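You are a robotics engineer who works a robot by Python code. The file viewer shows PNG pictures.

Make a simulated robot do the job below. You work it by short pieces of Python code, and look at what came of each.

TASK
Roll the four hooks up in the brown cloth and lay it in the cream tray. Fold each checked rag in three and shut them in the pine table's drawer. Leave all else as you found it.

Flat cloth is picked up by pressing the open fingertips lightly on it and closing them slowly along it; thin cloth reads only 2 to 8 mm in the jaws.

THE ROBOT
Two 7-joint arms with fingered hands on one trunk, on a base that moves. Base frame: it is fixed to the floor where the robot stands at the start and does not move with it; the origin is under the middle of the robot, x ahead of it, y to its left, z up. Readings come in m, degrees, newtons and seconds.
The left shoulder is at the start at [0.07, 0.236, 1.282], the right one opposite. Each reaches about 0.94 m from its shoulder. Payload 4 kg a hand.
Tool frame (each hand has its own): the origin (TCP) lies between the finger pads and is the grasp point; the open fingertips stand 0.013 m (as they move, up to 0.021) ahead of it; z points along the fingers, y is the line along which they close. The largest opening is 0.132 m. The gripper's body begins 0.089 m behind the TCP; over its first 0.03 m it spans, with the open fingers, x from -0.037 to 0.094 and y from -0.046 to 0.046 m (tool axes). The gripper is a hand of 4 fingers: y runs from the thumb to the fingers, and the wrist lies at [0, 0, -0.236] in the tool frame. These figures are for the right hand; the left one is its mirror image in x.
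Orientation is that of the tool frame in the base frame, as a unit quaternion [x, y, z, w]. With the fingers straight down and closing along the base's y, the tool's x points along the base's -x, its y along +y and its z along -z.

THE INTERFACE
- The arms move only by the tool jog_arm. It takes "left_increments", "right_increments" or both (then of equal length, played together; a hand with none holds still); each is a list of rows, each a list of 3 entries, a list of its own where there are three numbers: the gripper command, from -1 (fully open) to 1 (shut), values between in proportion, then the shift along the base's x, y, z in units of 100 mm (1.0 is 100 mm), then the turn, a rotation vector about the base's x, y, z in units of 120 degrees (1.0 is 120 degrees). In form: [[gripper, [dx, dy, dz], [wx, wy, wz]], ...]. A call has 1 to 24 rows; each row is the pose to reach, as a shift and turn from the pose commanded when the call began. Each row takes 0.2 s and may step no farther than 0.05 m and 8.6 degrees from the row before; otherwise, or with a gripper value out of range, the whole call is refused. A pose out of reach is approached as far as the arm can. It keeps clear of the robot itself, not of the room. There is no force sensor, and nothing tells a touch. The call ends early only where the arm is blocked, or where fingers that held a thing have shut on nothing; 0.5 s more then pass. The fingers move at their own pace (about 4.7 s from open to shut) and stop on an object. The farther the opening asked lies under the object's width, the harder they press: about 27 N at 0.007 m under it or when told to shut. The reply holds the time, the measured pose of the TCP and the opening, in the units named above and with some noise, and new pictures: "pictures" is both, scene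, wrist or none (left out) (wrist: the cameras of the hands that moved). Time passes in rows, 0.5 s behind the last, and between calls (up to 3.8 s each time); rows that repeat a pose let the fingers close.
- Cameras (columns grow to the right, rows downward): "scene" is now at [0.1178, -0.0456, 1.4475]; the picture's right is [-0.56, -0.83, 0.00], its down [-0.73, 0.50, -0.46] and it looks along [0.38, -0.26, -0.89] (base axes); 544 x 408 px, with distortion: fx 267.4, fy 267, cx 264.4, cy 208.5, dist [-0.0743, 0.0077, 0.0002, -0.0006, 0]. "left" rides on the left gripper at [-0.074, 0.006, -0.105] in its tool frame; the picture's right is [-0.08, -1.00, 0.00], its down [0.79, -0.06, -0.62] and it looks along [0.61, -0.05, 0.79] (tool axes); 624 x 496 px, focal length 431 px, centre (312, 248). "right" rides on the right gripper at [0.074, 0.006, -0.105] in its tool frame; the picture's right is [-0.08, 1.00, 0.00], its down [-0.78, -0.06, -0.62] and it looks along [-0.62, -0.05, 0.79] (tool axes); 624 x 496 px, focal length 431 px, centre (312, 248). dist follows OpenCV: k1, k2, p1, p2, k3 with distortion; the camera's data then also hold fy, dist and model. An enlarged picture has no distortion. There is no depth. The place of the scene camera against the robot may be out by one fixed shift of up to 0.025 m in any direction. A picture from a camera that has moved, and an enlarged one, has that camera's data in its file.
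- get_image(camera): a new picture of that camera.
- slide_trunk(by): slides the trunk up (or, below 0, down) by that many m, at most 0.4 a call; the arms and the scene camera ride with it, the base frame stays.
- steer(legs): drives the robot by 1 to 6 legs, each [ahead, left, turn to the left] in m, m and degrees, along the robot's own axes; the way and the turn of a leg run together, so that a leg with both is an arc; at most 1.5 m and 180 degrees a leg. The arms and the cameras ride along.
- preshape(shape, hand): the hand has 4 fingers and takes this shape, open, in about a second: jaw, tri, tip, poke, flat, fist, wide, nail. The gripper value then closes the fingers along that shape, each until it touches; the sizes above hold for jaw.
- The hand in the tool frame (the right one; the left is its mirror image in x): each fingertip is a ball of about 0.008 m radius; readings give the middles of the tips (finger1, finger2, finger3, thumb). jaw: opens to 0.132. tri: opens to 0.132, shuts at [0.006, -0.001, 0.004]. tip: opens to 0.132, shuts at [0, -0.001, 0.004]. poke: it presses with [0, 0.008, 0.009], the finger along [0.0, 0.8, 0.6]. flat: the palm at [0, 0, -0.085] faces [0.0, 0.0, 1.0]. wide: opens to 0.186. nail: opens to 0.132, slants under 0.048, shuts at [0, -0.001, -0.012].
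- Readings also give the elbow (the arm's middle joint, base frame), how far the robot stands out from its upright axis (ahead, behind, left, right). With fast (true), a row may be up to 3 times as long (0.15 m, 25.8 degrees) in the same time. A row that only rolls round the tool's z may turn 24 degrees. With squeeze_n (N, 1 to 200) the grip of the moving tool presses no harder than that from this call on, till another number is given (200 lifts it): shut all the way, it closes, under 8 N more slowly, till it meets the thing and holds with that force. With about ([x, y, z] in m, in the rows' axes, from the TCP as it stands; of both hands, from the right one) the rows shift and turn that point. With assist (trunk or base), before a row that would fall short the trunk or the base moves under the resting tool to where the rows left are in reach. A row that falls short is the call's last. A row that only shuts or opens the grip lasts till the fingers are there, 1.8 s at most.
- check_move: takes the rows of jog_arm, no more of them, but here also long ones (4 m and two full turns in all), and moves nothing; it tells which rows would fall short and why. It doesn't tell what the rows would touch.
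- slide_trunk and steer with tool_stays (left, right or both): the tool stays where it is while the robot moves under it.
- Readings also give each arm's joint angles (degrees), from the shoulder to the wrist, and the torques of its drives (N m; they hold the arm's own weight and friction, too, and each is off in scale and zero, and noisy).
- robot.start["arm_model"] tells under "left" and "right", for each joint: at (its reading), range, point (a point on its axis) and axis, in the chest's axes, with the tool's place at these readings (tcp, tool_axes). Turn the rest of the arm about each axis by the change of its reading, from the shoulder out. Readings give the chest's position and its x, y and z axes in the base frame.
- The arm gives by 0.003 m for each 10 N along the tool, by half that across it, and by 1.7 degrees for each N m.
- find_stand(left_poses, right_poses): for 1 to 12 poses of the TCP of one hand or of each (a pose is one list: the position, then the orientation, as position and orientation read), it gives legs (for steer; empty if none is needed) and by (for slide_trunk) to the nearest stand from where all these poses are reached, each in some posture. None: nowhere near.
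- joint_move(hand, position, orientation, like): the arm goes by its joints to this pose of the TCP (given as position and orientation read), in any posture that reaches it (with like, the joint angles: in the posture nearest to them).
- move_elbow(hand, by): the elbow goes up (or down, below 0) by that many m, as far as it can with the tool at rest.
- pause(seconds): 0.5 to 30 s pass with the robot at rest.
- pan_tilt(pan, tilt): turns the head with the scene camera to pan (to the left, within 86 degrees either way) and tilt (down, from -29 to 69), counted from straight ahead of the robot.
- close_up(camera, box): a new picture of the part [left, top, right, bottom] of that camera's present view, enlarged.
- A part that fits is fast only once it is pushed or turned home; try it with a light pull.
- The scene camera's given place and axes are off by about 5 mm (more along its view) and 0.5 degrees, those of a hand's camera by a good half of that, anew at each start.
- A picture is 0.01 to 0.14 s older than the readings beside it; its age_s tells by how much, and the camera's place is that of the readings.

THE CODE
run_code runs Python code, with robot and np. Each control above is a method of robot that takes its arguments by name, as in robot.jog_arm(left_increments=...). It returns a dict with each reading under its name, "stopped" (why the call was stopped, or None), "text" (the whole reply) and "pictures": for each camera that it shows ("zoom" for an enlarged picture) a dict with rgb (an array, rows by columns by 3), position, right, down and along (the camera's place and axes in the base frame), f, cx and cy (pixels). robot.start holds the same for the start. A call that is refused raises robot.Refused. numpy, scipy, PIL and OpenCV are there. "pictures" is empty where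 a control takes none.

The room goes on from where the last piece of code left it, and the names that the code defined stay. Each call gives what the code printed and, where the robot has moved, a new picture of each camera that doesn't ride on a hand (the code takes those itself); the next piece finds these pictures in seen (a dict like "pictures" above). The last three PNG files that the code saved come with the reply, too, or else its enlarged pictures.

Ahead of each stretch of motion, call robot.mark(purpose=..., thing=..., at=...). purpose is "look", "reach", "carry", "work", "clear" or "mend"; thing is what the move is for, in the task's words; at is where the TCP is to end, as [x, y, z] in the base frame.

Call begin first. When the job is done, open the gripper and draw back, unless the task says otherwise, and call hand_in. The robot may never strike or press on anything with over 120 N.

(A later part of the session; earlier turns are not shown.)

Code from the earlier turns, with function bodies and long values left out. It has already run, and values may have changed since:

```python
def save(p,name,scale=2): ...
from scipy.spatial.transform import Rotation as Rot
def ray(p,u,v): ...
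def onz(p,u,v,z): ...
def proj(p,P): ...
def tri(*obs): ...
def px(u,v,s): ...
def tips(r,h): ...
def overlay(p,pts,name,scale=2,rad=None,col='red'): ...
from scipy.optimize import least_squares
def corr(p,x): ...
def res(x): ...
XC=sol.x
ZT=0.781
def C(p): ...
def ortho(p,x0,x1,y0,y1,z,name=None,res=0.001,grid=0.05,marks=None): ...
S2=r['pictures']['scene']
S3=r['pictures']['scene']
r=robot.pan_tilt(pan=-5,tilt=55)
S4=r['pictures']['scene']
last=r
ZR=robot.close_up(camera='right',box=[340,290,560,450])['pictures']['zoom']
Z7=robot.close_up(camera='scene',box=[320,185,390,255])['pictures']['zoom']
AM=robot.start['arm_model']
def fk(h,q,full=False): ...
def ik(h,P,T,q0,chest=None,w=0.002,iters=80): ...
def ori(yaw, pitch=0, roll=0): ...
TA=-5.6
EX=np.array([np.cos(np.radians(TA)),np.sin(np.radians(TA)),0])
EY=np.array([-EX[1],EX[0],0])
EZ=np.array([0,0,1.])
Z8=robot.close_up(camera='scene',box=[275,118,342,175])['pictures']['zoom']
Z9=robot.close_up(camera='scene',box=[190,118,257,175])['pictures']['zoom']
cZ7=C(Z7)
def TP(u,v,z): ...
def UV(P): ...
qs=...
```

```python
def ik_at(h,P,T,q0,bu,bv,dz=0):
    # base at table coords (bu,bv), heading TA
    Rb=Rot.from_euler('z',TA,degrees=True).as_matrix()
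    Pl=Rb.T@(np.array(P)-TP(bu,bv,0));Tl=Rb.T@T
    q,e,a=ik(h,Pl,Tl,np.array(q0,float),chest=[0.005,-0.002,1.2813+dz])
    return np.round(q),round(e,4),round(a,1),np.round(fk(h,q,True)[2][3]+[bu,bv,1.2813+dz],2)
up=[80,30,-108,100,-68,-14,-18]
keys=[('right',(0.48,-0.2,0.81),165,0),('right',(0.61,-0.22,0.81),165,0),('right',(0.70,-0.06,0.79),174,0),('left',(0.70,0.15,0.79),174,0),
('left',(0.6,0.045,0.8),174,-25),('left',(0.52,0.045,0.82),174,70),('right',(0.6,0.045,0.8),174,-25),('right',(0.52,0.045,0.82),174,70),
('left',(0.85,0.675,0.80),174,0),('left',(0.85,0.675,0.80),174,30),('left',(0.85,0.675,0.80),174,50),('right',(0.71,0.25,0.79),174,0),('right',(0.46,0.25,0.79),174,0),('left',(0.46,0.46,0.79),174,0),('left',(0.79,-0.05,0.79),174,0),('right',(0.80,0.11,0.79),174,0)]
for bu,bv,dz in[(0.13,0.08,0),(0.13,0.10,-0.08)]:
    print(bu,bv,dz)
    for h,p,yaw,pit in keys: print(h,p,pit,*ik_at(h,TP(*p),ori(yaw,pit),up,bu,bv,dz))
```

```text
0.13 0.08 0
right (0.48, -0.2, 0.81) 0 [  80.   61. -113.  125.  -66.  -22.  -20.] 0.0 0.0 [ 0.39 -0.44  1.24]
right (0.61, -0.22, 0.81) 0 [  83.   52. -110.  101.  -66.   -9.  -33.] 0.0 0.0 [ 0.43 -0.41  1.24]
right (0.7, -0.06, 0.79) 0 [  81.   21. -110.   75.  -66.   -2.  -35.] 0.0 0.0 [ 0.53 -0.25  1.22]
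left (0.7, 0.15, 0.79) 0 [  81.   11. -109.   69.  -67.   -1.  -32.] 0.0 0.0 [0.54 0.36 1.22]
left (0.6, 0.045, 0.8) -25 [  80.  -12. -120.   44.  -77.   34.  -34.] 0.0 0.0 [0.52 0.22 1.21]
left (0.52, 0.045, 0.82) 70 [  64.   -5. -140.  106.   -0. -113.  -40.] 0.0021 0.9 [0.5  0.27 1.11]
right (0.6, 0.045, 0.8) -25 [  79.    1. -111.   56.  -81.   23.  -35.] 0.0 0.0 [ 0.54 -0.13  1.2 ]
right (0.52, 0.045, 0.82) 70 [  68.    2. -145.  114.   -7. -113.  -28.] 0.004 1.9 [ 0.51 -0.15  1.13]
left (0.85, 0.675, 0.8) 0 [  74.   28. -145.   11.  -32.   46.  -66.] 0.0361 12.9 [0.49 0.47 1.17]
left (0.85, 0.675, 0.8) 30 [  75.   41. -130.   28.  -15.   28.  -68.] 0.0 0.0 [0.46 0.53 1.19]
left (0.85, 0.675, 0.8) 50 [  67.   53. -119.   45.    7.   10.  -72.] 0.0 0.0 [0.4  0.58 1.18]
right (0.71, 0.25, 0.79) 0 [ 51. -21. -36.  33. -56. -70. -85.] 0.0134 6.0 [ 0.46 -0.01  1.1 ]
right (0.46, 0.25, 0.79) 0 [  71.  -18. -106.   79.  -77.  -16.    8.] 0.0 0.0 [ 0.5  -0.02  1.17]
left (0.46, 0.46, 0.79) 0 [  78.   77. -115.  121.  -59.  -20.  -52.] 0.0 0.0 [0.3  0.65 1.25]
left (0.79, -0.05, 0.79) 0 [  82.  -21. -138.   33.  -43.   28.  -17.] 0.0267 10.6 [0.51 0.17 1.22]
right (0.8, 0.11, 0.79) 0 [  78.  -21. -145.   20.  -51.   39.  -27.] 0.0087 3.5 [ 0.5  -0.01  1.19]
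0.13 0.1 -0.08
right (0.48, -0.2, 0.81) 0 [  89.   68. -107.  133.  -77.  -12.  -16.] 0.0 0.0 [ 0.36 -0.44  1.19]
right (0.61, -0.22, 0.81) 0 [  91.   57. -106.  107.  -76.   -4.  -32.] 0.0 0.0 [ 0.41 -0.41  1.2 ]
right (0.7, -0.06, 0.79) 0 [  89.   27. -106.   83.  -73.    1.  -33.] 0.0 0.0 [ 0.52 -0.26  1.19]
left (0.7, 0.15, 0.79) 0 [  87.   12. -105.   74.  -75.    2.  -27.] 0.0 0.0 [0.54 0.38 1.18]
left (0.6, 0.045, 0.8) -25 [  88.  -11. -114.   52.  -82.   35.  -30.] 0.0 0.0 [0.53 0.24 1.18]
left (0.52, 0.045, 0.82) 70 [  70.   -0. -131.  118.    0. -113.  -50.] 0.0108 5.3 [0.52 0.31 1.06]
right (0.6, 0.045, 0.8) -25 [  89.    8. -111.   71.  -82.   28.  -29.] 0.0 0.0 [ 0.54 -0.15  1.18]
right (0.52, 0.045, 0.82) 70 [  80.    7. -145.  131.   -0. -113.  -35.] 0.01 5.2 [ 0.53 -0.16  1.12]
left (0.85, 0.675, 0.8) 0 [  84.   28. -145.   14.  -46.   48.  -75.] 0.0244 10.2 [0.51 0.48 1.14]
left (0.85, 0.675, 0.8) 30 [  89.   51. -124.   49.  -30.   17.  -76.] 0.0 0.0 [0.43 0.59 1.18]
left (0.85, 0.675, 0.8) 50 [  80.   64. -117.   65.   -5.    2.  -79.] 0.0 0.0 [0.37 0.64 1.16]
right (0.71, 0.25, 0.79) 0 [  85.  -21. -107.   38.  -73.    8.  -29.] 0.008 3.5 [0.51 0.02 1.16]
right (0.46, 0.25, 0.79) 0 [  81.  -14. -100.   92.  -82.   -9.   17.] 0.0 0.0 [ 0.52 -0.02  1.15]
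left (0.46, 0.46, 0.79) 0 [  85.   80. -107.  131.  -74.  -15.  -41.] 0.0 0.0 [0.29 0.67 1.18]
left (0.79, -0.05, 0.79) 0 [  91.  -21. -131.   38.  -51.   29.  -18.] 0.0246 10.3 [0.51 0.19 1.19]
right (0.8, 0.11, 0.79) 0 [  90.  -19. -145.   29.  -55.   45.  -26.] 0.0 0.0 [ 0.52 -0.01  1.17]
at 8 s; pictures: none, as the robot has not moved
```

```python
from scipy.spatial.transform import Slerp
from scipy.interpolate import PchipInterpolator
cmd={};grip={'left':0.132,'right':0.132}
def sync(r,hands=('left','right')):
    for h in hands: cmd[h]=(np.array(r[h+'_position'],float),Rot.from_quat(r[h+'_orientation']).as_matrix())
def G(gap): return float(np.clip(1-2*gap/0.132,-1,1))
def brief(r,hands=('left','right')):
    for h in hands:
        print(h[0],'uvz',UV(r[h+'_position']),'err',np.round((np.array(r[h+'_position'])-cmd[h][0])*1000,1),'gap',r[h+'_finger_gap'],'q',np.round(r[h+'_joint angles']).astype(int).tolist())
    if r['stopped']: print('STOPPED',r['stopped'])
def path(h,wps):
    # wps: list of (n rows, position, rotation or None, gap or None); smooth through the waypoints
    P=[cmd[h][0]];R=[cmd[h][1]];g=[grip[h]];t=[0]
    for n,p,r_,gp in wps:
        t.append(t[-1]+n);P.append(P[-1] if p is None else np.array(p,float));R.append(R[-1] if r_ is None else r_);g.append(g[-1] if gp is None else gp)
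    ts=np.arange(1,t[-1]+1)
    Pp=PchipInterpolator(t,np.array(P))(ts);Rr=Slerp(t,Rot.from_matrix(np.array(R)))(ts).as_matrix();gg=np.interp(ts,t,g)
    return [(Pp[i],Rr[i],gg[i]) for i in range(len(ts))]
def rows_of(h,seq,base=None):
    P0,R0_=cmd[h] if base is None else base
    return [[G(g),((p-P0)/0.1).tolist(),(Rot.from_matrix(R@R0_.T).as_rotvec()/np.radians(120)).tolist()] for p,R,g in seq]
def play(left=None,right=None,pictures='none',quiet=False,**kw):
    global last
    seqs={h:list(s) for h,s in(('left',left),('right',right)) if s}
    n=max(len(s) for s in seqs.values())
    for h,s in seqs.items():
        s+= [s[-1]]*(n-len(s))
        pp,rr=cmd[h]
        for i,(p,R,g) in enumerate(s):
            d=np.linalg.norm(p-pp);a=np.degrees(Rot.from_matrix(R@rr.T).magnitude())
            assert d<0.0498 and a<8.55,(h,i,d,a)
            pp,rr=p,R
    k=int(np.ceil(n/24));b=np.linspace(0,n,k+1).round().astype(int)
    for i0,i1 in zip(b[:-1],b[1:]):
        args={h+'_increments':rows_of(h,s[i0:i1]) for h,s in seqs.items()}
        if i1==n and pictures!='none': args['pictures']=pictures
        r=robot.jog_arm(**args,**kw);last=r
        for h,s in seqs.items(): cmd[h]=(s[i1-1][0].copy(),s[i1-1][1].copy());grip[h]=s[i1-1][2]
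        extra=[l for l in r['text'].split('\n') if l and not l.startswith(('t:','left_','right_','trunk travel','robot x','stands out','chest ','head pan'))]
        if extra: print('NOTE',extra)
        if r['stopped']:
            brief(r,seqs.keys());sync(r,seqs.keys());return r
    if not quiet: brief(r,seqs.keys())
    return r
def check(left=None,right=None):
    args={}
    seqs={h:list(s) for h,s in(('left',left),('right',right)) if s}
    n=max(len(s) for s in seqs.values())
    idx=np.unique(np.linspace(0,n-1,min(n,24)).round().astype(int))
    for h,s in seqs.items():
        s+=[s[-1]]*(n-len(s));args[h+'_increments']=rows_of(h,[s[i] for i in idx])
    r=robot.check_move(**args);print(r['text'][:900])
robot.mark(purpose='reach',thing='the hooks',at=[0.46,-0.39,0.857])
r=robot.steer(legs=[[0.112,0.025,-5.6]]);last=r;sync(r)
print(r['text'])
S5=r['pictures']['scene']
```

```text
t: 9.8
left_position: [0.5954, 0.0254, 0.8253]
left_orientation: [0.049, 0.999, 0.004, 0.0]
left_finger_gap: 0.1318
left_shape: jaw
left_fingertips: [[-0.0232, 0.0736, 0.0048], [0.0001, 0.0738, 0.0048], [0.023, 0.0745, 0.0056], [0.0005, -0.0763, 0.0041]]
left_joint angles: [14.2, -0.7, -30.9, 100.4, 15.7, -113.9, 105.6]
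left_joint torques: [11.73, -3.41, 0.49, 9.35, -0.23, -0.18, -0.08]
left_elbow: [0.3121, 0.2171, 0.9521]
right_position: [0.4594, -0.3969, 0.8574]
right_orientation: [0.046, 0.999, 0.005, 0.0]
right_finger_gap: 0.132
right_shape: jaw
right_fingertips: [[0.0229, 0.0734, 0.005], [0.0002, 0.0742, 0.0048], [-0.0237, 0.0737, 0.0049], [-0.0003, -0.0744, 0.0046]]
right_joint angles: [85.6, 75.2, -106.7, 119.2, -71.6, -10.7, 42.3]
right_joint torques: [13.57, 1.66, 8.14, 0.76, -0.04, -0.06, 0.02]
right_elbow: [0.2439, -0.559, 1.263]
trunk travel left (down, up): [-0.761, 0.179]
robot x, y, heading: [0.1139, 0.0165, -5.4]
stands out: [0.58, 0.29, 0.3, 0.64]
chest position: [0.1146, 0.0171, 1.2812]
chest axes: [[0.9955, -0.0946, -0.0027], [0.0946, 0.9955, 0.0017], [0.0025, -0.0019, 1.0]]
head pan, tilt: [-5.1, 54.9]
at 10 s; pictures: scene
```

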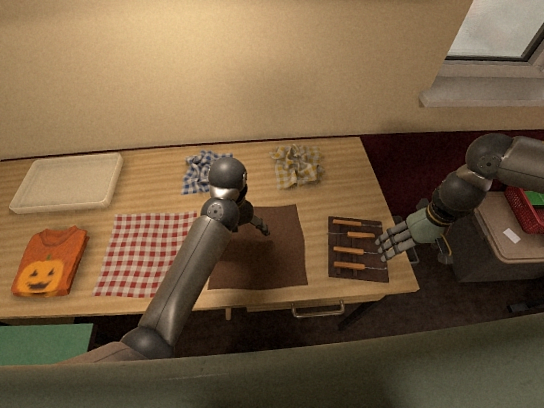

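```python
def C(p):
    x=XC.copy();x[:3]=Rot.from_euler('z',last['robot x, y, heading'][2],degrees=True).apply(XC[:3]);return corr(p,x)
def zoom(box,cam='scene'): return robot.close_up(camera=cam,box=[int(round(b)) for b in box])['pictures']['zoom']
def img(cam): return robot.get_image(camera=cam)['pictures'][cam]
def zoom_at(P,half=45):
    s=C(img('scene'));u,v=proj(s,P)[0];u=np.clip(u,half,543-half);v=np.clip(v,half*.75,407-half*.75)
    return zoom([u-half,v-half*.75,u+half,v+half*.75])
ZA=zoom([318,212,408,284]);save(ZA,'a.png',2.5)
R1=img('right');save(R1,'b.png',2)
ortho(C(ZA),0.40,0.64,-0.42,-0.16,0.809,'o2.png',res=0.00025,grid=0.02)
```

```text
at 10 s; pictures: a.png, b.png, o2.png
```

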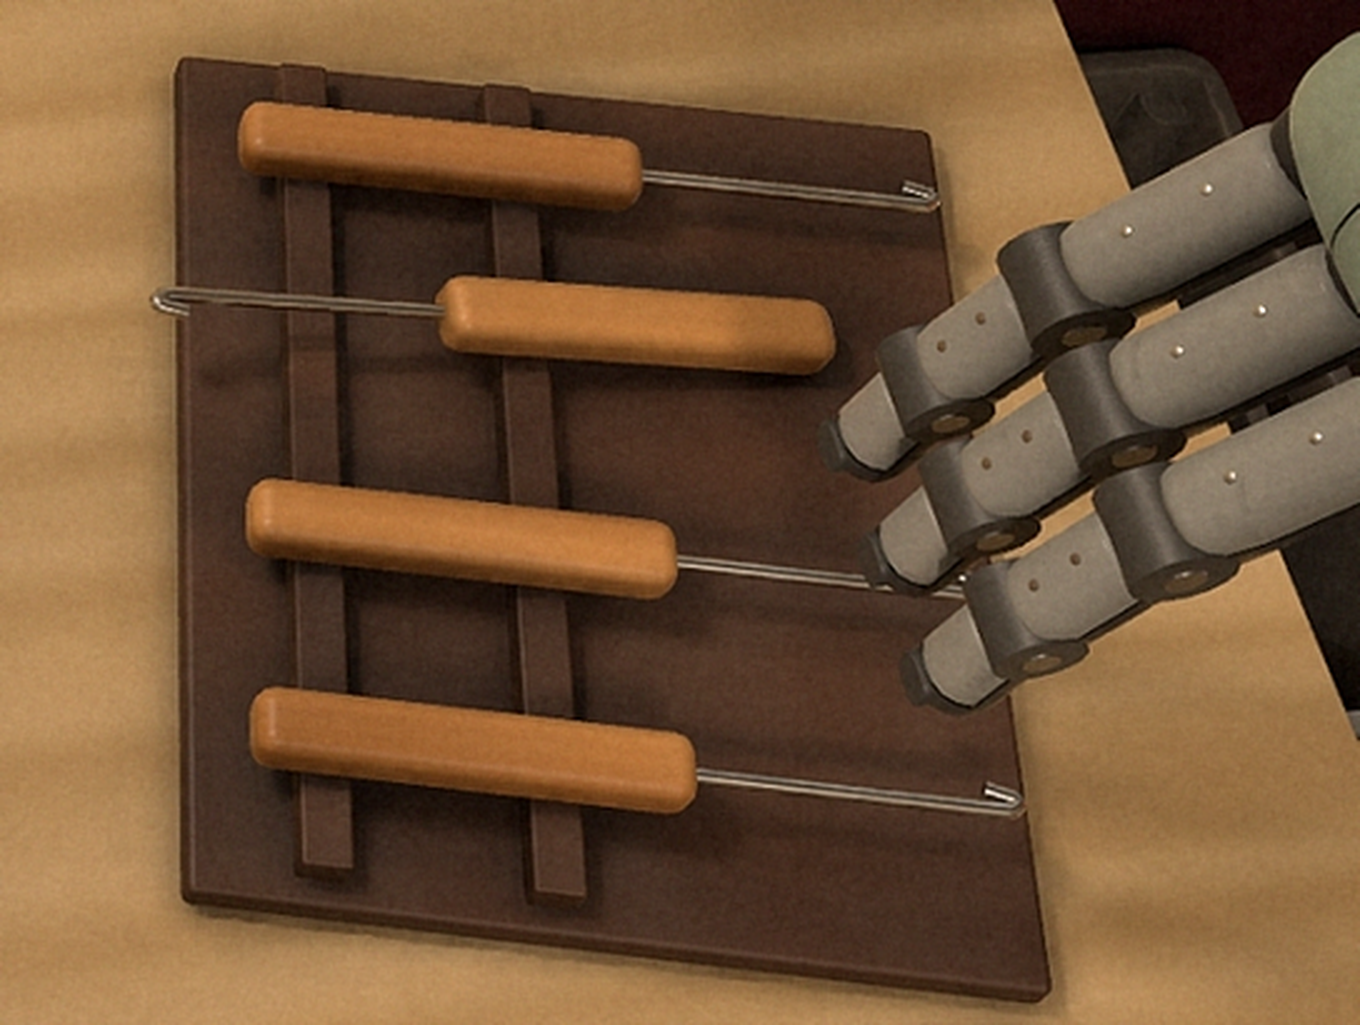

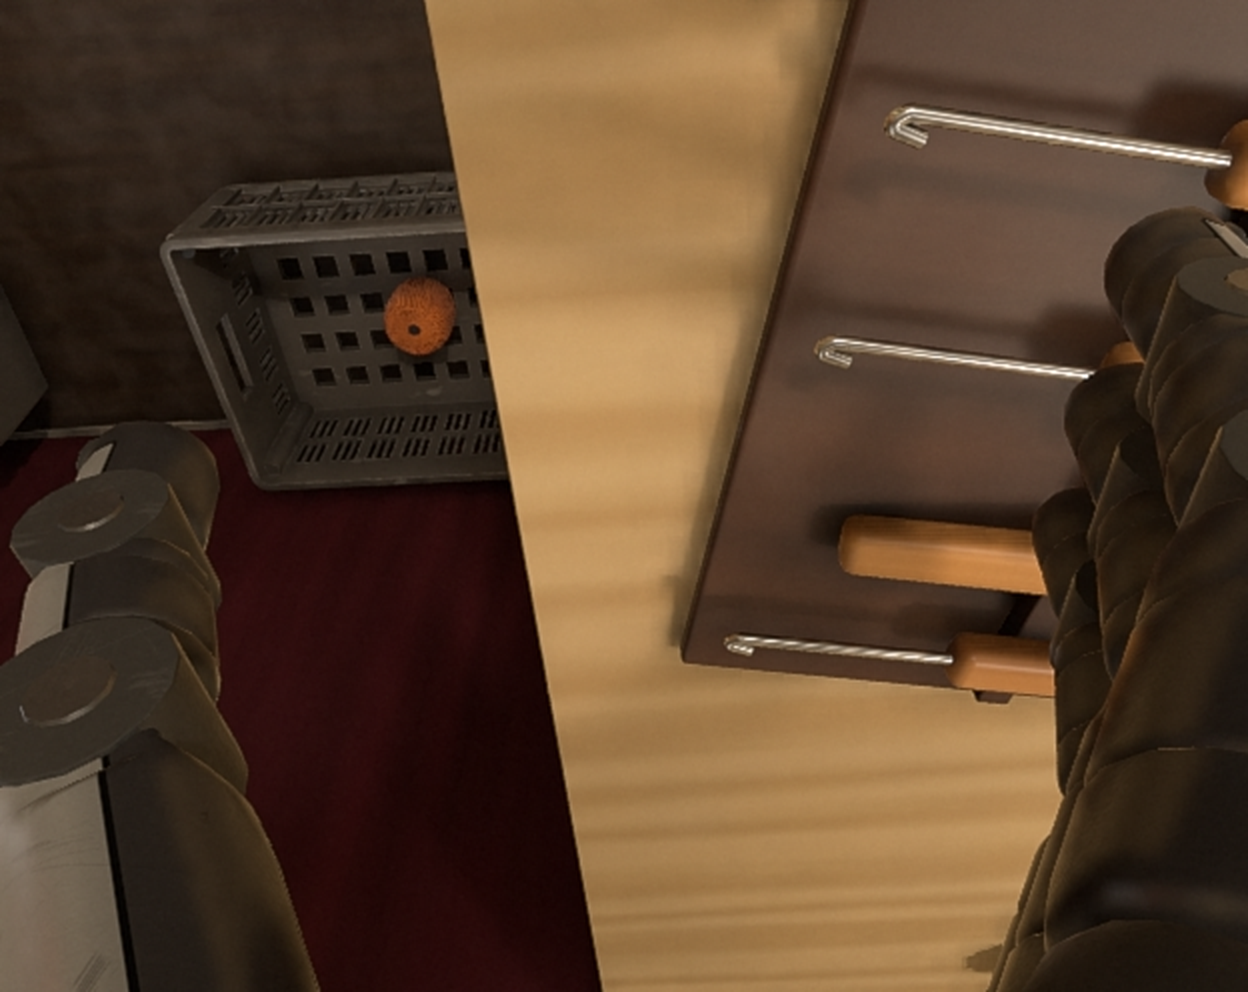

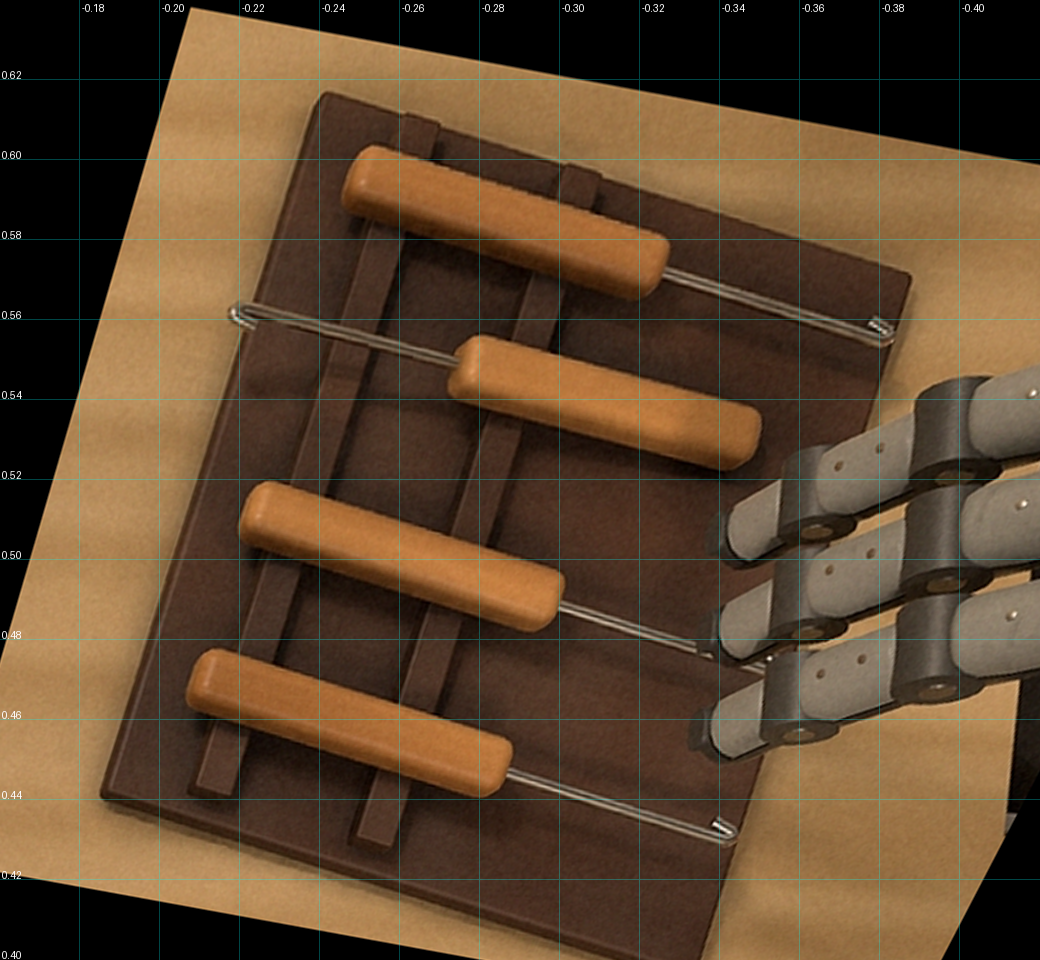

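```python
def world_fk(h,q):
    P,T,pts,_=fk(h,q,True);CA=np.array(last['chest axes']).T;c=np.array(last['chest position'])
    return CA@P+c,CA@T,pts@CA.T+c
YT=180+TA
PL=TP(0.66,0.24,0.91)
qL,e,a=ik('left',PL,ori(YT),np.array(up,float));print(qL,e,a)
q0=np.array(last['left_joint angles'])
for s in np.linspace(0,1,9):
    P,T,pts=world_fk('left',q0+(qL-q0)*s);print(UV(P),T[:,2],UV(pts[3]))
HA=-16.;hx=np.array([np.cos(np.radians(HA)),np.sin(np.radians(HA)),0]);hy=np.array([-hx[1],hx[0],0])
pair1=np.array([0.479,-0.254,0.])-hy*0.004
seqR=path('right',[(12,pair1+EZ*0.855,ori(164),0.075)])
check(right=seqR)
seqL=path('left',[(12,TP(0.64,0.16,0.90),Rot.from_rotvec(-EY*np.radians(15)).as_matrix()@cmd['left'][1],None)])
check(left=seqL)
```

```text
[  92.5219   35.866  -104.4153   91.8792  -77.0043    1.617   -34.2257] 7.11746582290635e-08 4.291082525886016e-05
[0.5881 0.0844 0.827 ] [ 0.002   0.0061 -1.    ] [0.2895 0.2459 0.9516]
[0.6856 0.0568 0.8808] [ 0.4015  0.0217 -0.9156] [0.3416 0.2697 0.9734]
[0.7463 0.0081 0.9371] [ 0.6605 -0.0987 -0.7443] [0.3881 0.2941 1.0044]
[ 0.7679 -0.0413  0.9697] [ 0.7401 -0.2821 -0.6106] [0.4274 0.3189 1.0432]
[ 0.7629 -0.066   0.9673] [ 0.6787 -0.4338 -0.5927] [0.4579 0.344  1.0882]
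[ 0.7466 -0.0469  0.9385] [ 0.5443 -0.4778 -0.6896] [0.4785 0.3695 1.1373]
[0.7267 0.0208 0.9058] [ 0.3845 -0.3885 -0.8375] [0.4886 0.3951 1.1884]
[0.7004 0.1247 0.8922] [ 0.2076 -0.2018 -0.9572] [0.488  0.4206 1.239 ]
[0.66 0.24 0.91] [ 0. -0. -1.] [0.4771 0.4457 1.2869]
every row is in reach
right fingertips at the last pose, as now bent (base frame): [[0.4, -0.259, 0.851], [0.406, -0.236, 0.851], [0.412, -0.214, 0.851], [0.549, -0.278, 0.852]]
every row is in reach
left fingertips at the last pose, as now bent (base frame): [[0.682, 0.169, 0.902], [0.66, 0.171, 0.896], [0.638, 0.173, 0.89], [0.646, 0.022, 0.896]]
at 10 s; pictures: scene
```

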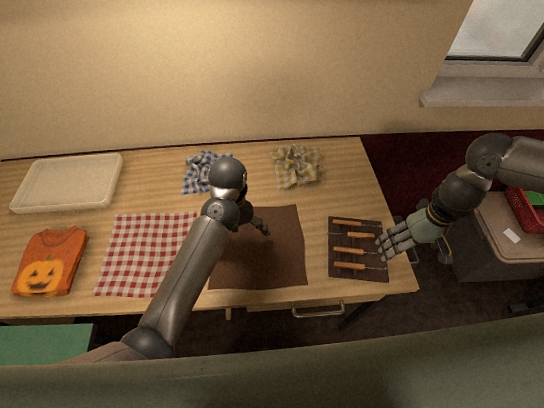

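```python
robot.mark(purpose='reach',thing='the two near hooks',at=list(pair1+EZ*0.812))
seqL=path('left',[(12,TP(0.62,0.13,0.885),Rot.from_rotvec(-EY*np.radians(12)).as_matrix()@cmd['left'][1],0.075)])
r=play(left=seqL,right=seqR)
robot.mark(purpose='reach',thing='the brown cloth, far left edge',at=list(PL))
try:
    r=robot.joint_move(hand='left',position=list(PL),orientation=list(Rot.from_matrix(ori(YT)).as_quat()),like=list(qL));last=r;sync(r,['left']);brief(r)
except robot.Refused as e: print('refused',e)
R2=img('right');save(R2,'b.png',2)
print(last['right_fingertips'])
```

```text
NOTE ["left joints allow a turn about the tool's z of: [120.0, -80.0]", "right joints allow a turn about the tool's z of: [180.0, -160.0]"]
l uvz [0.6192 0.1303 0.8859] err [-0.7  0.4  0.9] gap 0.0737 q [14, 6, -29, 112, 15, -113, 104]
r uvz [ 0.5    -0.2087  0.8561] err [-0.7  1.3  1.1] gap 0.074 q [85, 53, -108, 124, -74, -14, -10]
l uvz [0.6597 0.2406 0.9098] err [0. 0. 0.] gap 0.074 q [94, 36, -107, 93, -76, 2, -33]
r uvz [ 0.5001 -0.2083  0.8559] err [-0.5  1.7  0.9] gap 0.0742 q [86, 53, -109, 124, -73, -14, -10]
[[0.0233, 0.046, 0.005], [-0.0005, 0.0462, 0.0056], [-0.0226, 0.0461, 0.0046], [-0.0003, -0.0472, 0.0036]]
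at 17 s; pictures: scene, b.png
```

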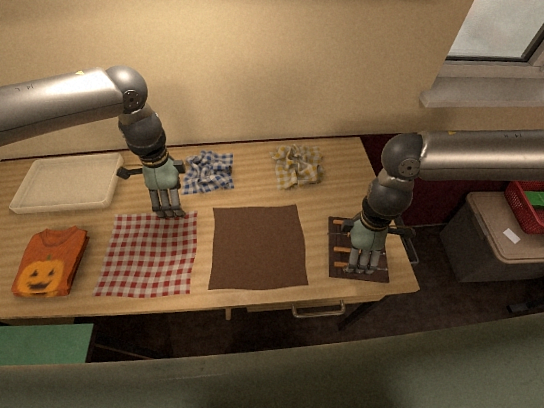

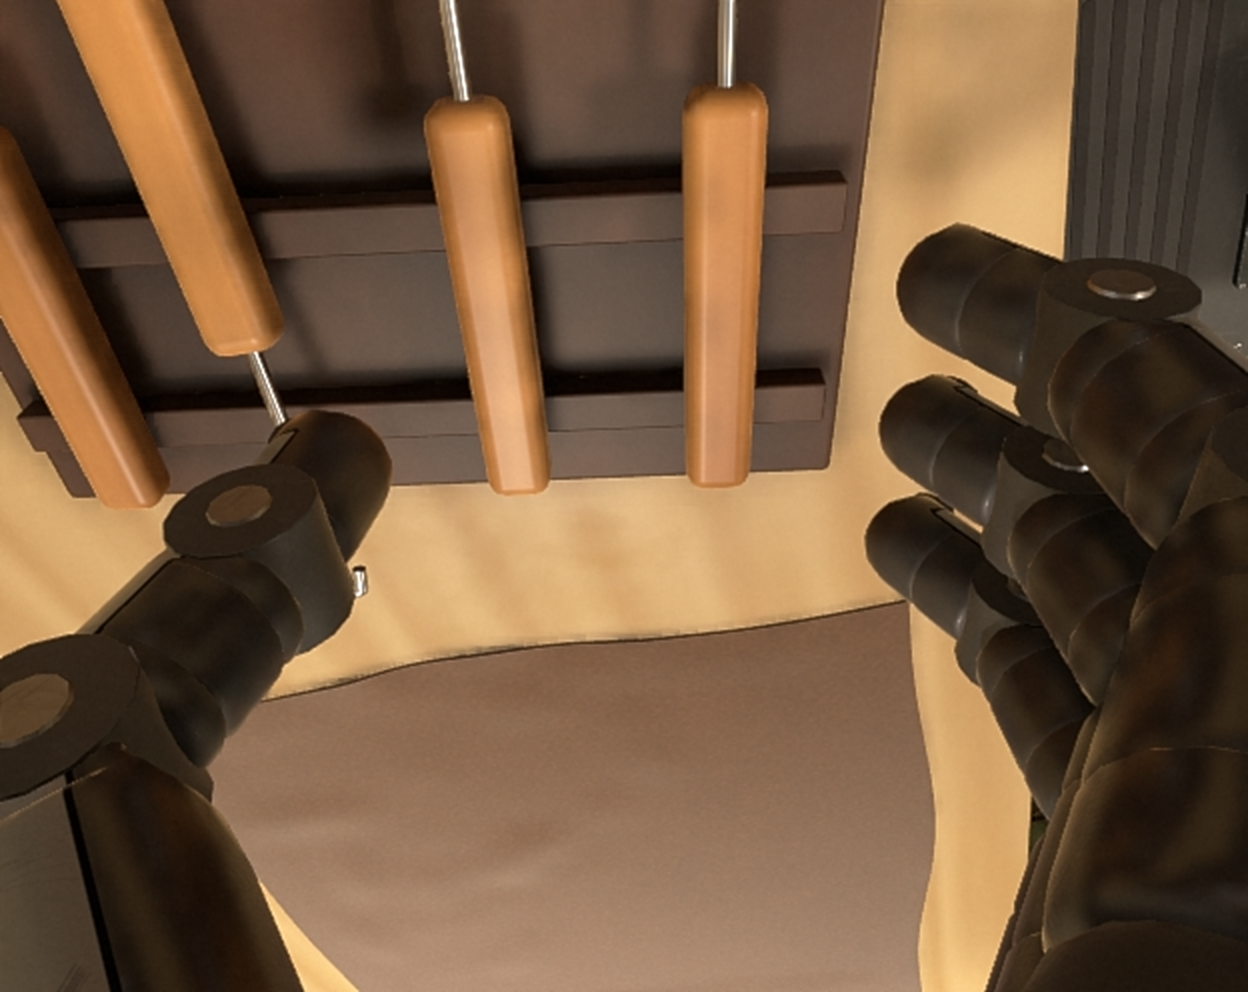

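```python
cZA=C(ZA)
print('H2 ferr hand',tri((R2,*px(462,100,2)),(ZR,*px(785,236,2))),'scene',tri((R2,*px(462,100,2)),(cZA,*px(677,563,2.5))))
print('H1 ferr hand',tri((R2,*px(727,87,2)),(R1,*px(1230,160,2))),'scene',tri((R2,*px(727,87,2)),(cZA,*px(696,775,2.5))))
print('H3 ferr',tri((R2,*px(255,352,2)),(cZA,*px(444,312,2.5))))
print('rail R corner',tri((R2,*px(845,183,2)),(cZA,*px(586,897,2.5))),tri((R2,*px(842,231,2)),(cZA,*px(536,893,2.5))))
print('rail L corner',tri((R2,*px(824,383,2)),(cZA,*px(352,868,2.5))),tri((R2,*px(822,418,2)),(cZA,*px(302,864,2.5))))
print('board corner',tri((R2,*px(828,466,2)),(cZA,*px(184,893,2.5))))
ZB=zoom([195,195,325,297]);save(ZB,'a.png',2.5)
ortho(C(ZB),0.40,0.78,-0.2,0.18,ZT,'o1.png',res=0.0004,grid=0.02)
ortho(R2,0.42,0.58,-0.33,-0.17,0.8155,'o2.png',res=0.0002,grid=0.01,marks=tips(last,'right'))
```

```text
H2 ferr hand (array([ 0.4883, -0.3012,  0.81  ]), [0.0001, 0.0001]) scene (array([ 0.4892, -0.3007,  0.8066]), [0.0001, 0.0001])
H1 ferr hand (array([ 0.4474, -0.289 ,  0.8127]), [0.0005, 0.0005]) scene (array([ 0.4471, -0.2872,  0.8077]), [0.0002, 0.0002])
H3 ferr (array([ 0.5481, -0.2739,  0.8099]), [0.0004, 0.0004])
rail R corner (array([ 0.4309, -0.2616,  0.7995]), [0.0001, 0.0001]) (array([ 0.4332, -0.2527,  0.7996]), [0.0002, 0.0002])
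rail L corner (array([ 0.4438, -0.2207,  0.7997]), [0.0003, 0.0003]) (array([ 0.4462, -0.2118,  0.7995]), [0.0003, 0.0003])
board corner (array([ 0.4476, -0.1911,  0.7905]), [0.0004, 0.0004])
at 17 s; pictures: a.png, o1.png, o2.png
```

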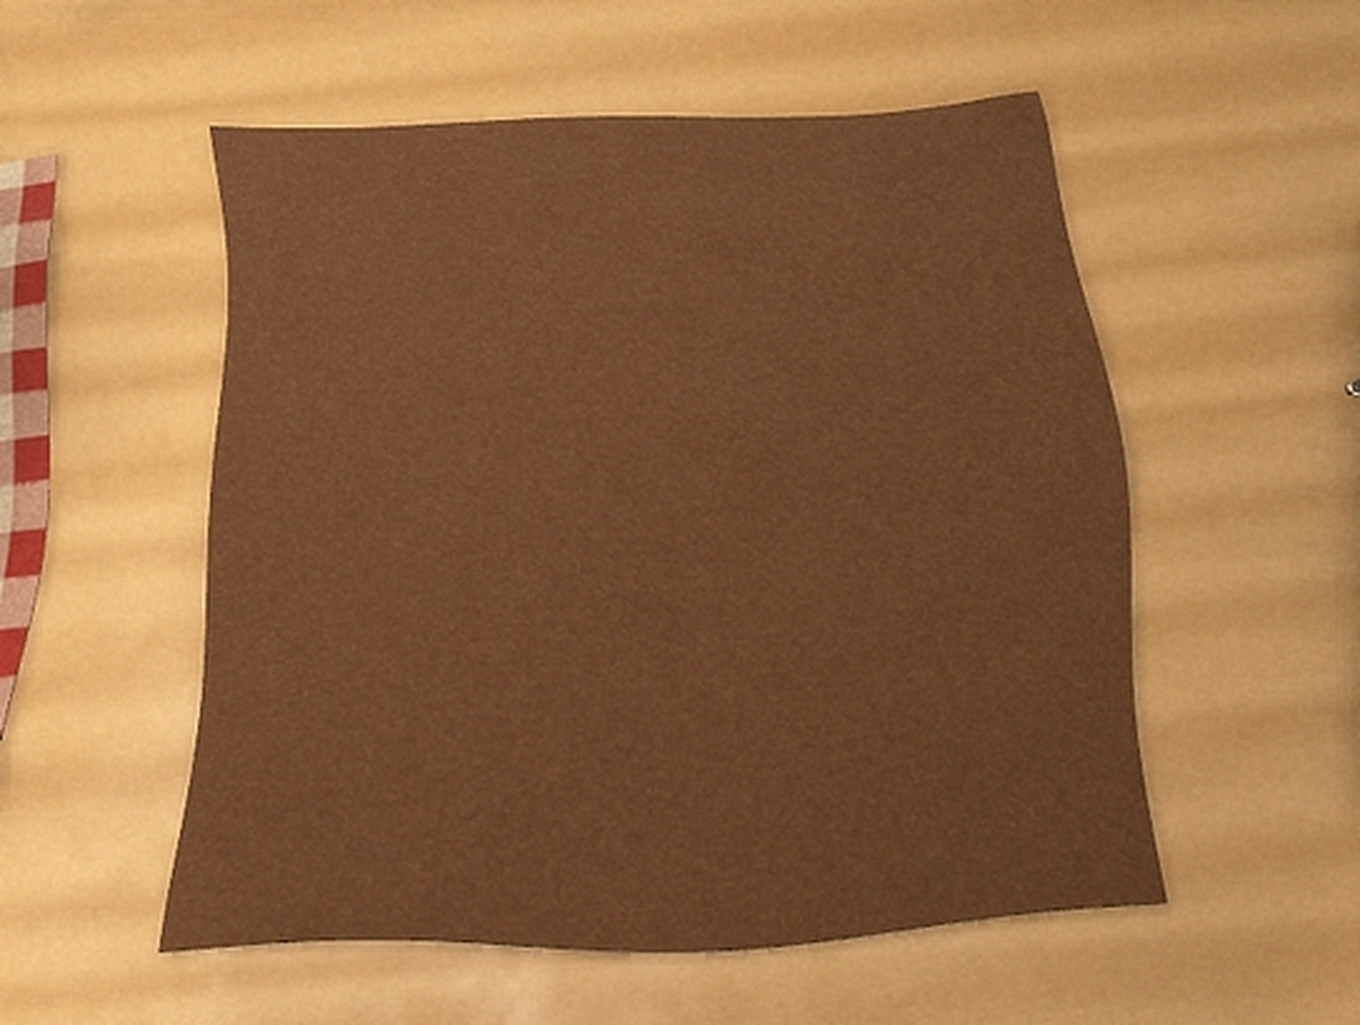

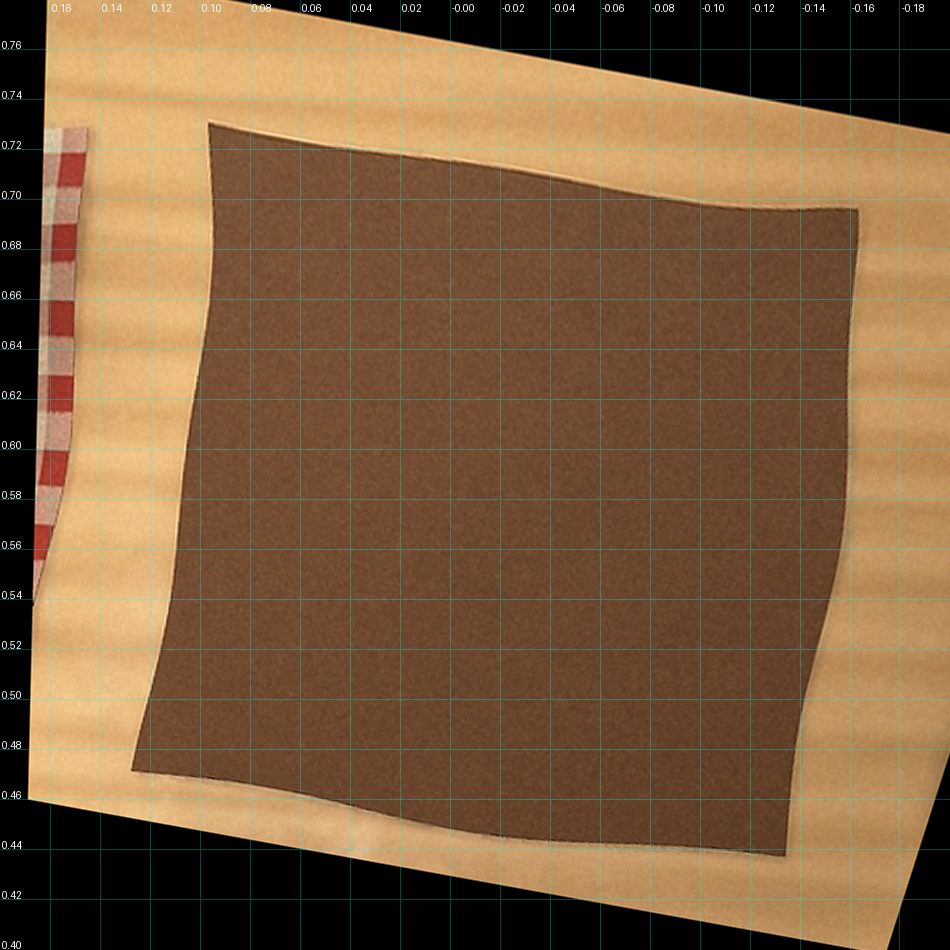

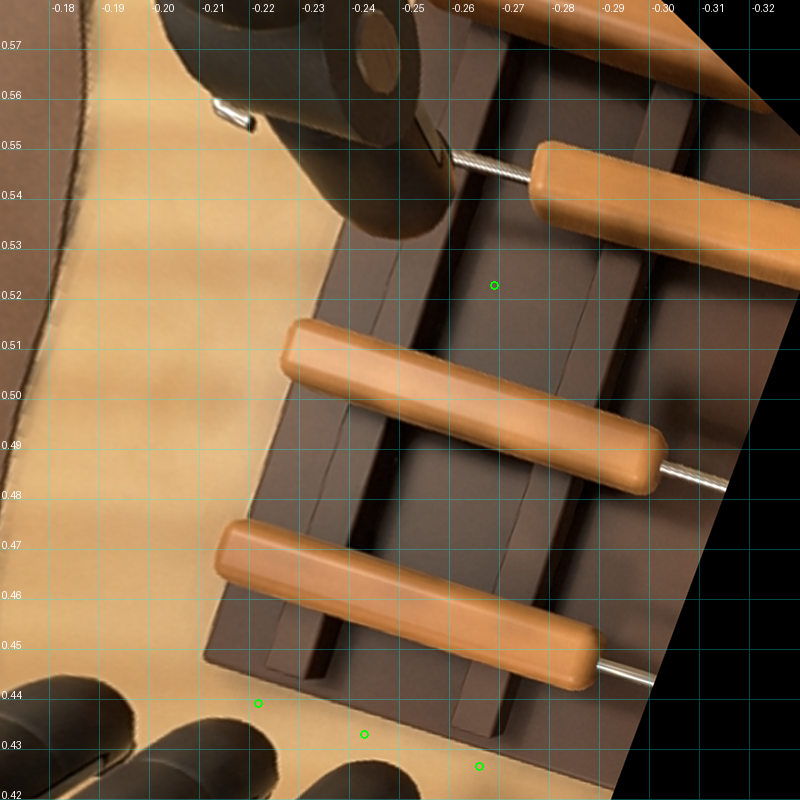

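```python
def HP(a,b,z): return hx*a+hy*b+EZ*z
O164=ori(164)
seq=path('right',[(6,HP(0.531,-0.118,0.8125),O164,0.075),(1,None,None,None)])
r=play(right=seq);print(r['right_joint torques'])
R3=img('right');save(R3,'a.png',2)
```

```text
NOTE ["right joints allow a turn about the tool's z of: [190.0, -160.0]"]
r uvz [ 0.5003 -0.2104  0.8137] err [-0.5  1.6  1.2] gap 0.0742 q [81, 52, -110, 120, -68, -18, -14]
[16.7, 2.16, 7.63, 1.24, 0.03, -0.01, -0.03]
at 19 s; pictures: scene, a.png
```

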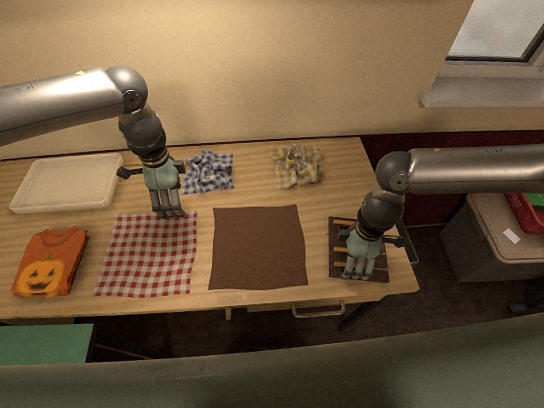

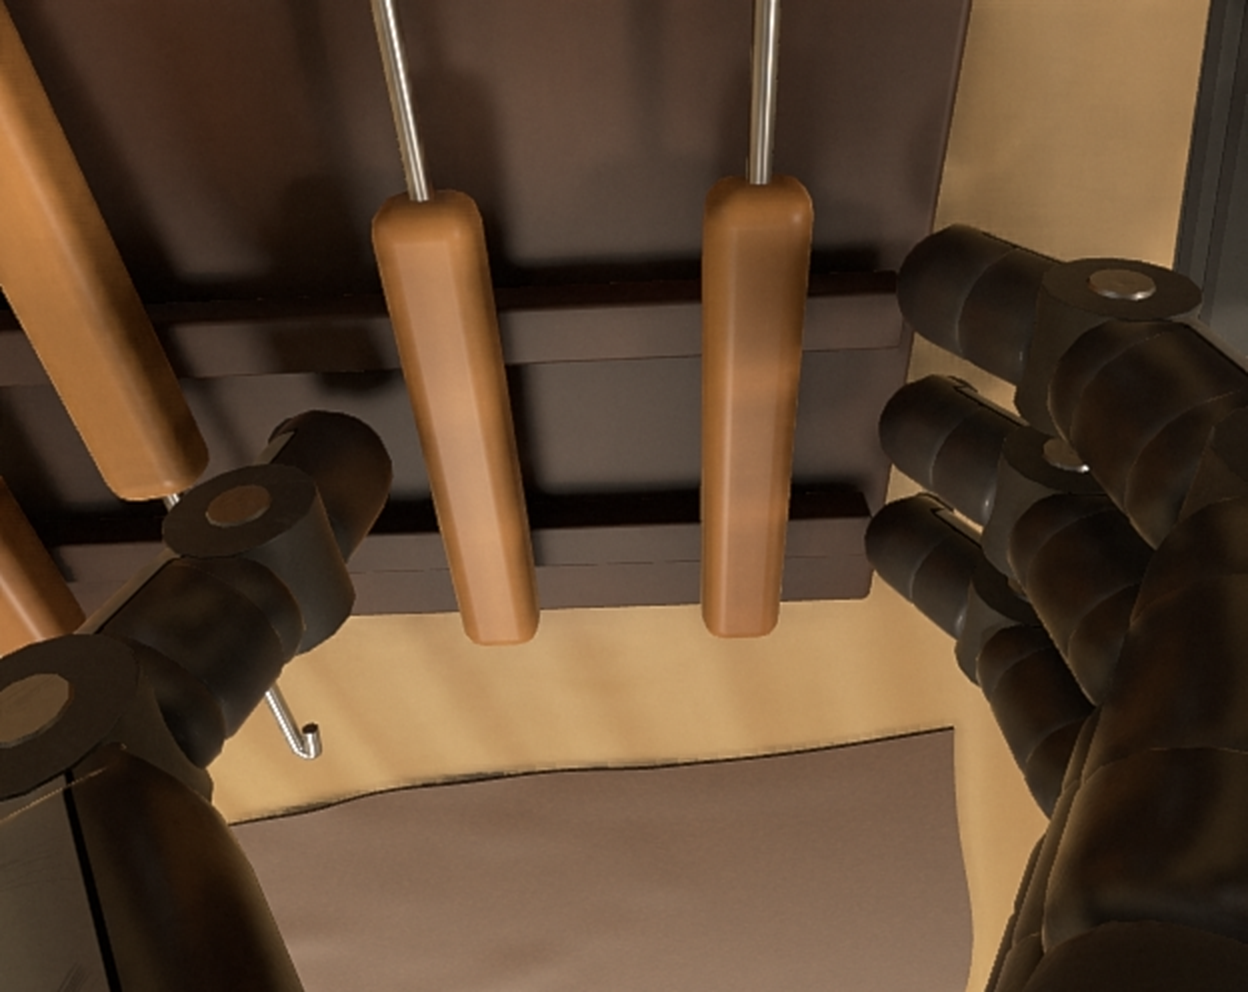

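```python
print('H2',tri((R2,*px(462,100,2)),(R3,*px(421,200,2))),tri((R3,*px(421,200,2)),(cZA,*px(677,563,2.5))))
print('H1',tri((R2,*px(727,87,2)),(R3,*px(760,183,2))),tri((R3,*px(760,183,2)),(cZA,*px(696,775,2.5))))
print('cloth NR',tri((R2,*px(906,601,2)),(R3,*px(953,728,2))),tri((R3,*px(953,728,2)),(C(ZB),*px(1167,902,2.5))),tri((R2,*px(906,601,2)),(C(ZB),*px(1167,902,2.5))))
for z in(0.805,0.807,0.809,0.811):
    a=onz(R3,*px(421,200,2),z);b=onz(R3,*px(760,183,2),z);print(z,np.linalg.norm(a-b),a,b)
print(tips(last,'right'))
overlay(R3,tips(last,'right'),'a.png',2,0.008)
ZC=zoom_at(HP(0.52,-0.118,0.81),36);overlay(C(ZC),tips(last,'right'),'b.png',2.5,0.008)
```

```text
H2 (array([ 0.4881, -0.3015,  0.8111]), [0.0001, 0.0001]) (array([ 0.4893, -0.3005,  0.8069]), [0.0002, 0.0002])
H1 (array([ 0.4472, -0.2872,  0.8071]), [0.0003, 0.0003]) (array([ 0.4475, -0.2873,  0.8073]), [0.0001, 0.0001])
cloth NR (array([ 0.4366, -0.1353,  0.7886]), [0.0, 0.0]) (array([ 0.4362, -0.1328,  0.7869]), [0.0002, 0.0002]) (array([ 0.4362, -0.1329,  0.7864]), [0.0001, 0.0001])
0.805 0.04483778229560071 [ 0.4902 -0.3     0.805 ] [ 0.4475 -0.2864  0.805 ]
0.807 0.04405321917581772 [ 0.4895 -0.3005  0.807 ] [ 0.4475 -0.2871  0.807 ]
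0.809 0.04326865605603466 [ 0.4888 -0.301   0.809 ] [ 0.4476 -0.2879  0.809 ]
0.811 0.04248409293625163 [ 0.4881 -0.3015  0.811 ] [ 0.4477 -0.2886  0.811 ]
[[ 0.4267 -0.2679  0.8089]
 [ 0.4331 -0.245   0.8083]
 [ 0.4393 -0.2238  0.8093]
 [ 0.5228 -0.2709  0.8099]]
at 19 s; pictures: a.png, b.png
```

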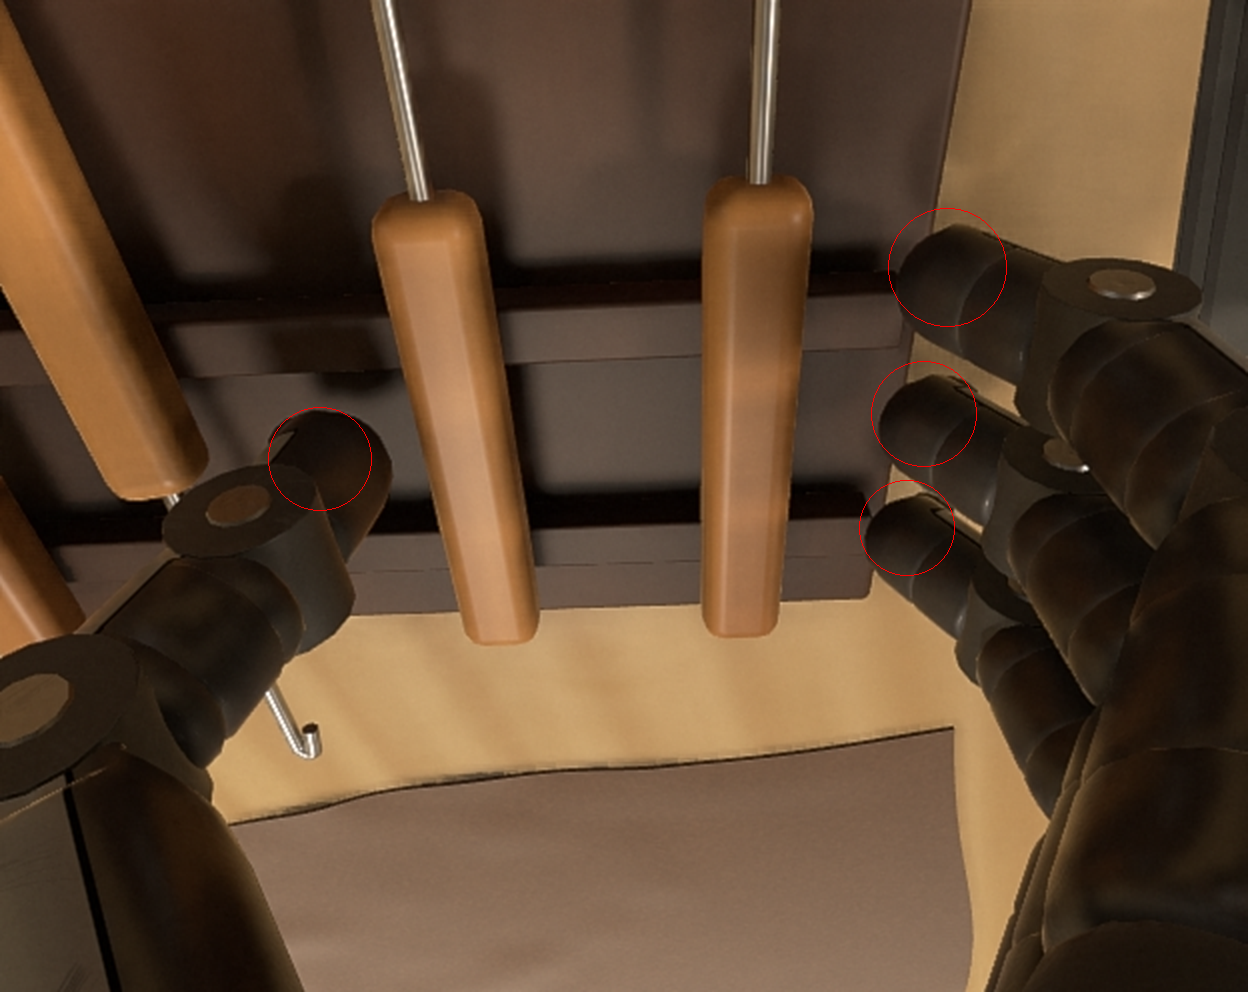

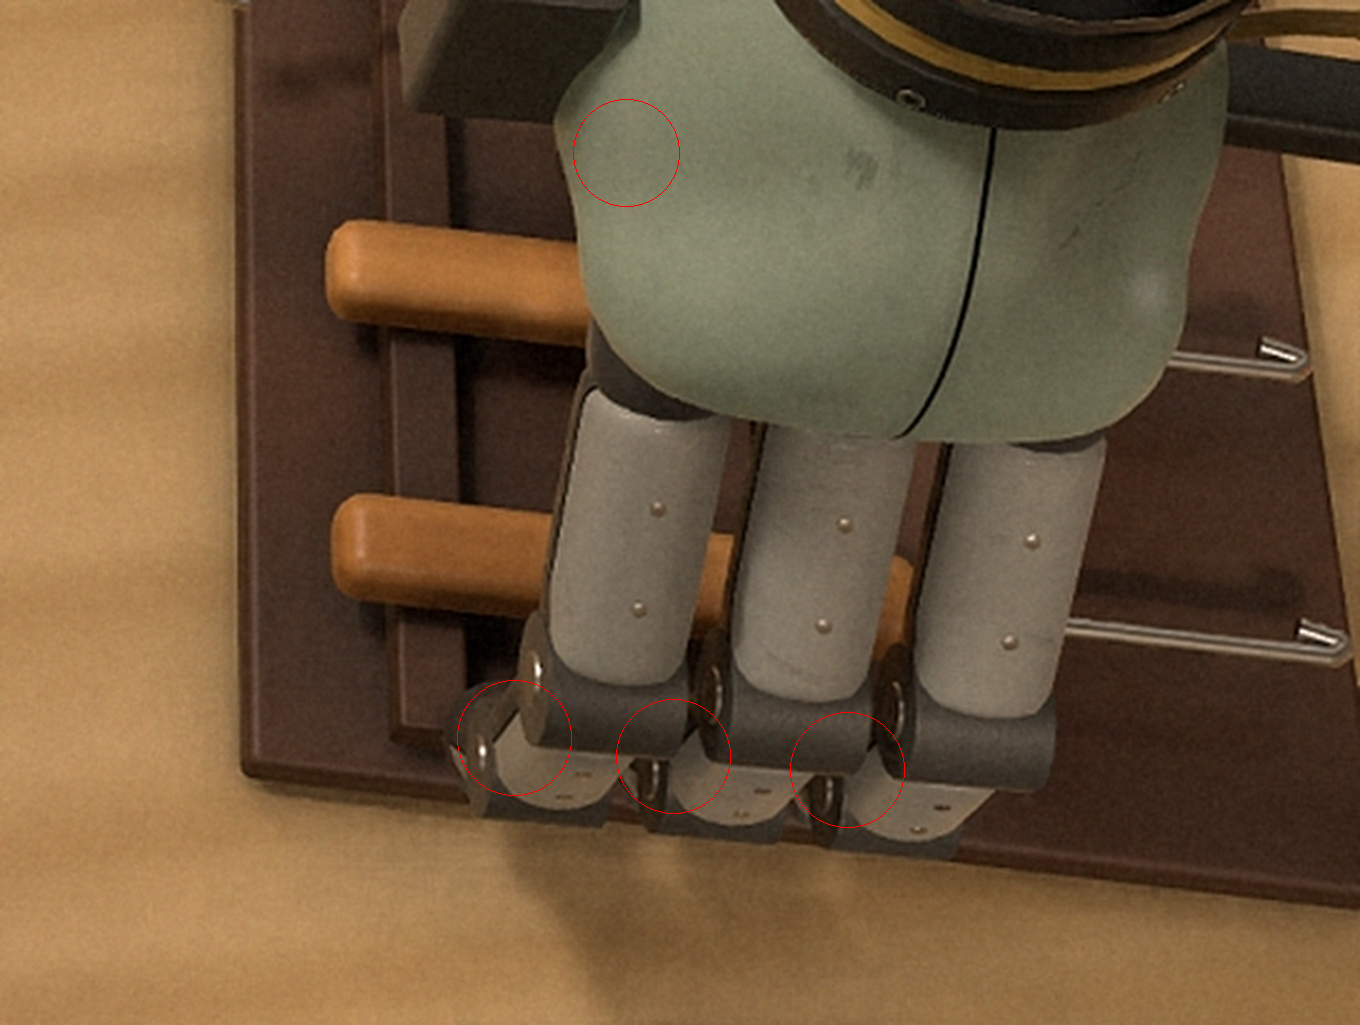

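```python
sync(last,['right']);cmd['right']=(cmd['right'][0],O164)
seq=path('right',[(2,HP(0.5335,-0.1185,0.8122),None,0.066),(8,HP(0.5445,-0.1185,0.8122),None,0.030),(3,None,None,0.016),(2,None,None,None)])
r=play(right=seq,squeeze_n=10);print(r['right_fingertips'])
R4=img('right');save(R4,'a.png',2)
```

```text
NOTE ["right joints allow a turn about the tool's z of: [190.0, -160.0]"]
r uvz [ 0.5141 -0.2145  0.8126] err [-0.   0.4  0.4] gap 0.0275 q [81, 51, -110, 117, -68, -16, -16]
[[0.0232, 0.0237, 0.0051], [0.0005, 0.0231, 0.0057], [-0.0232, 0.0231, 0.0046], [0.0, -0.0188, 0.002]]
at 33 s; pictures: scene, a.png
```

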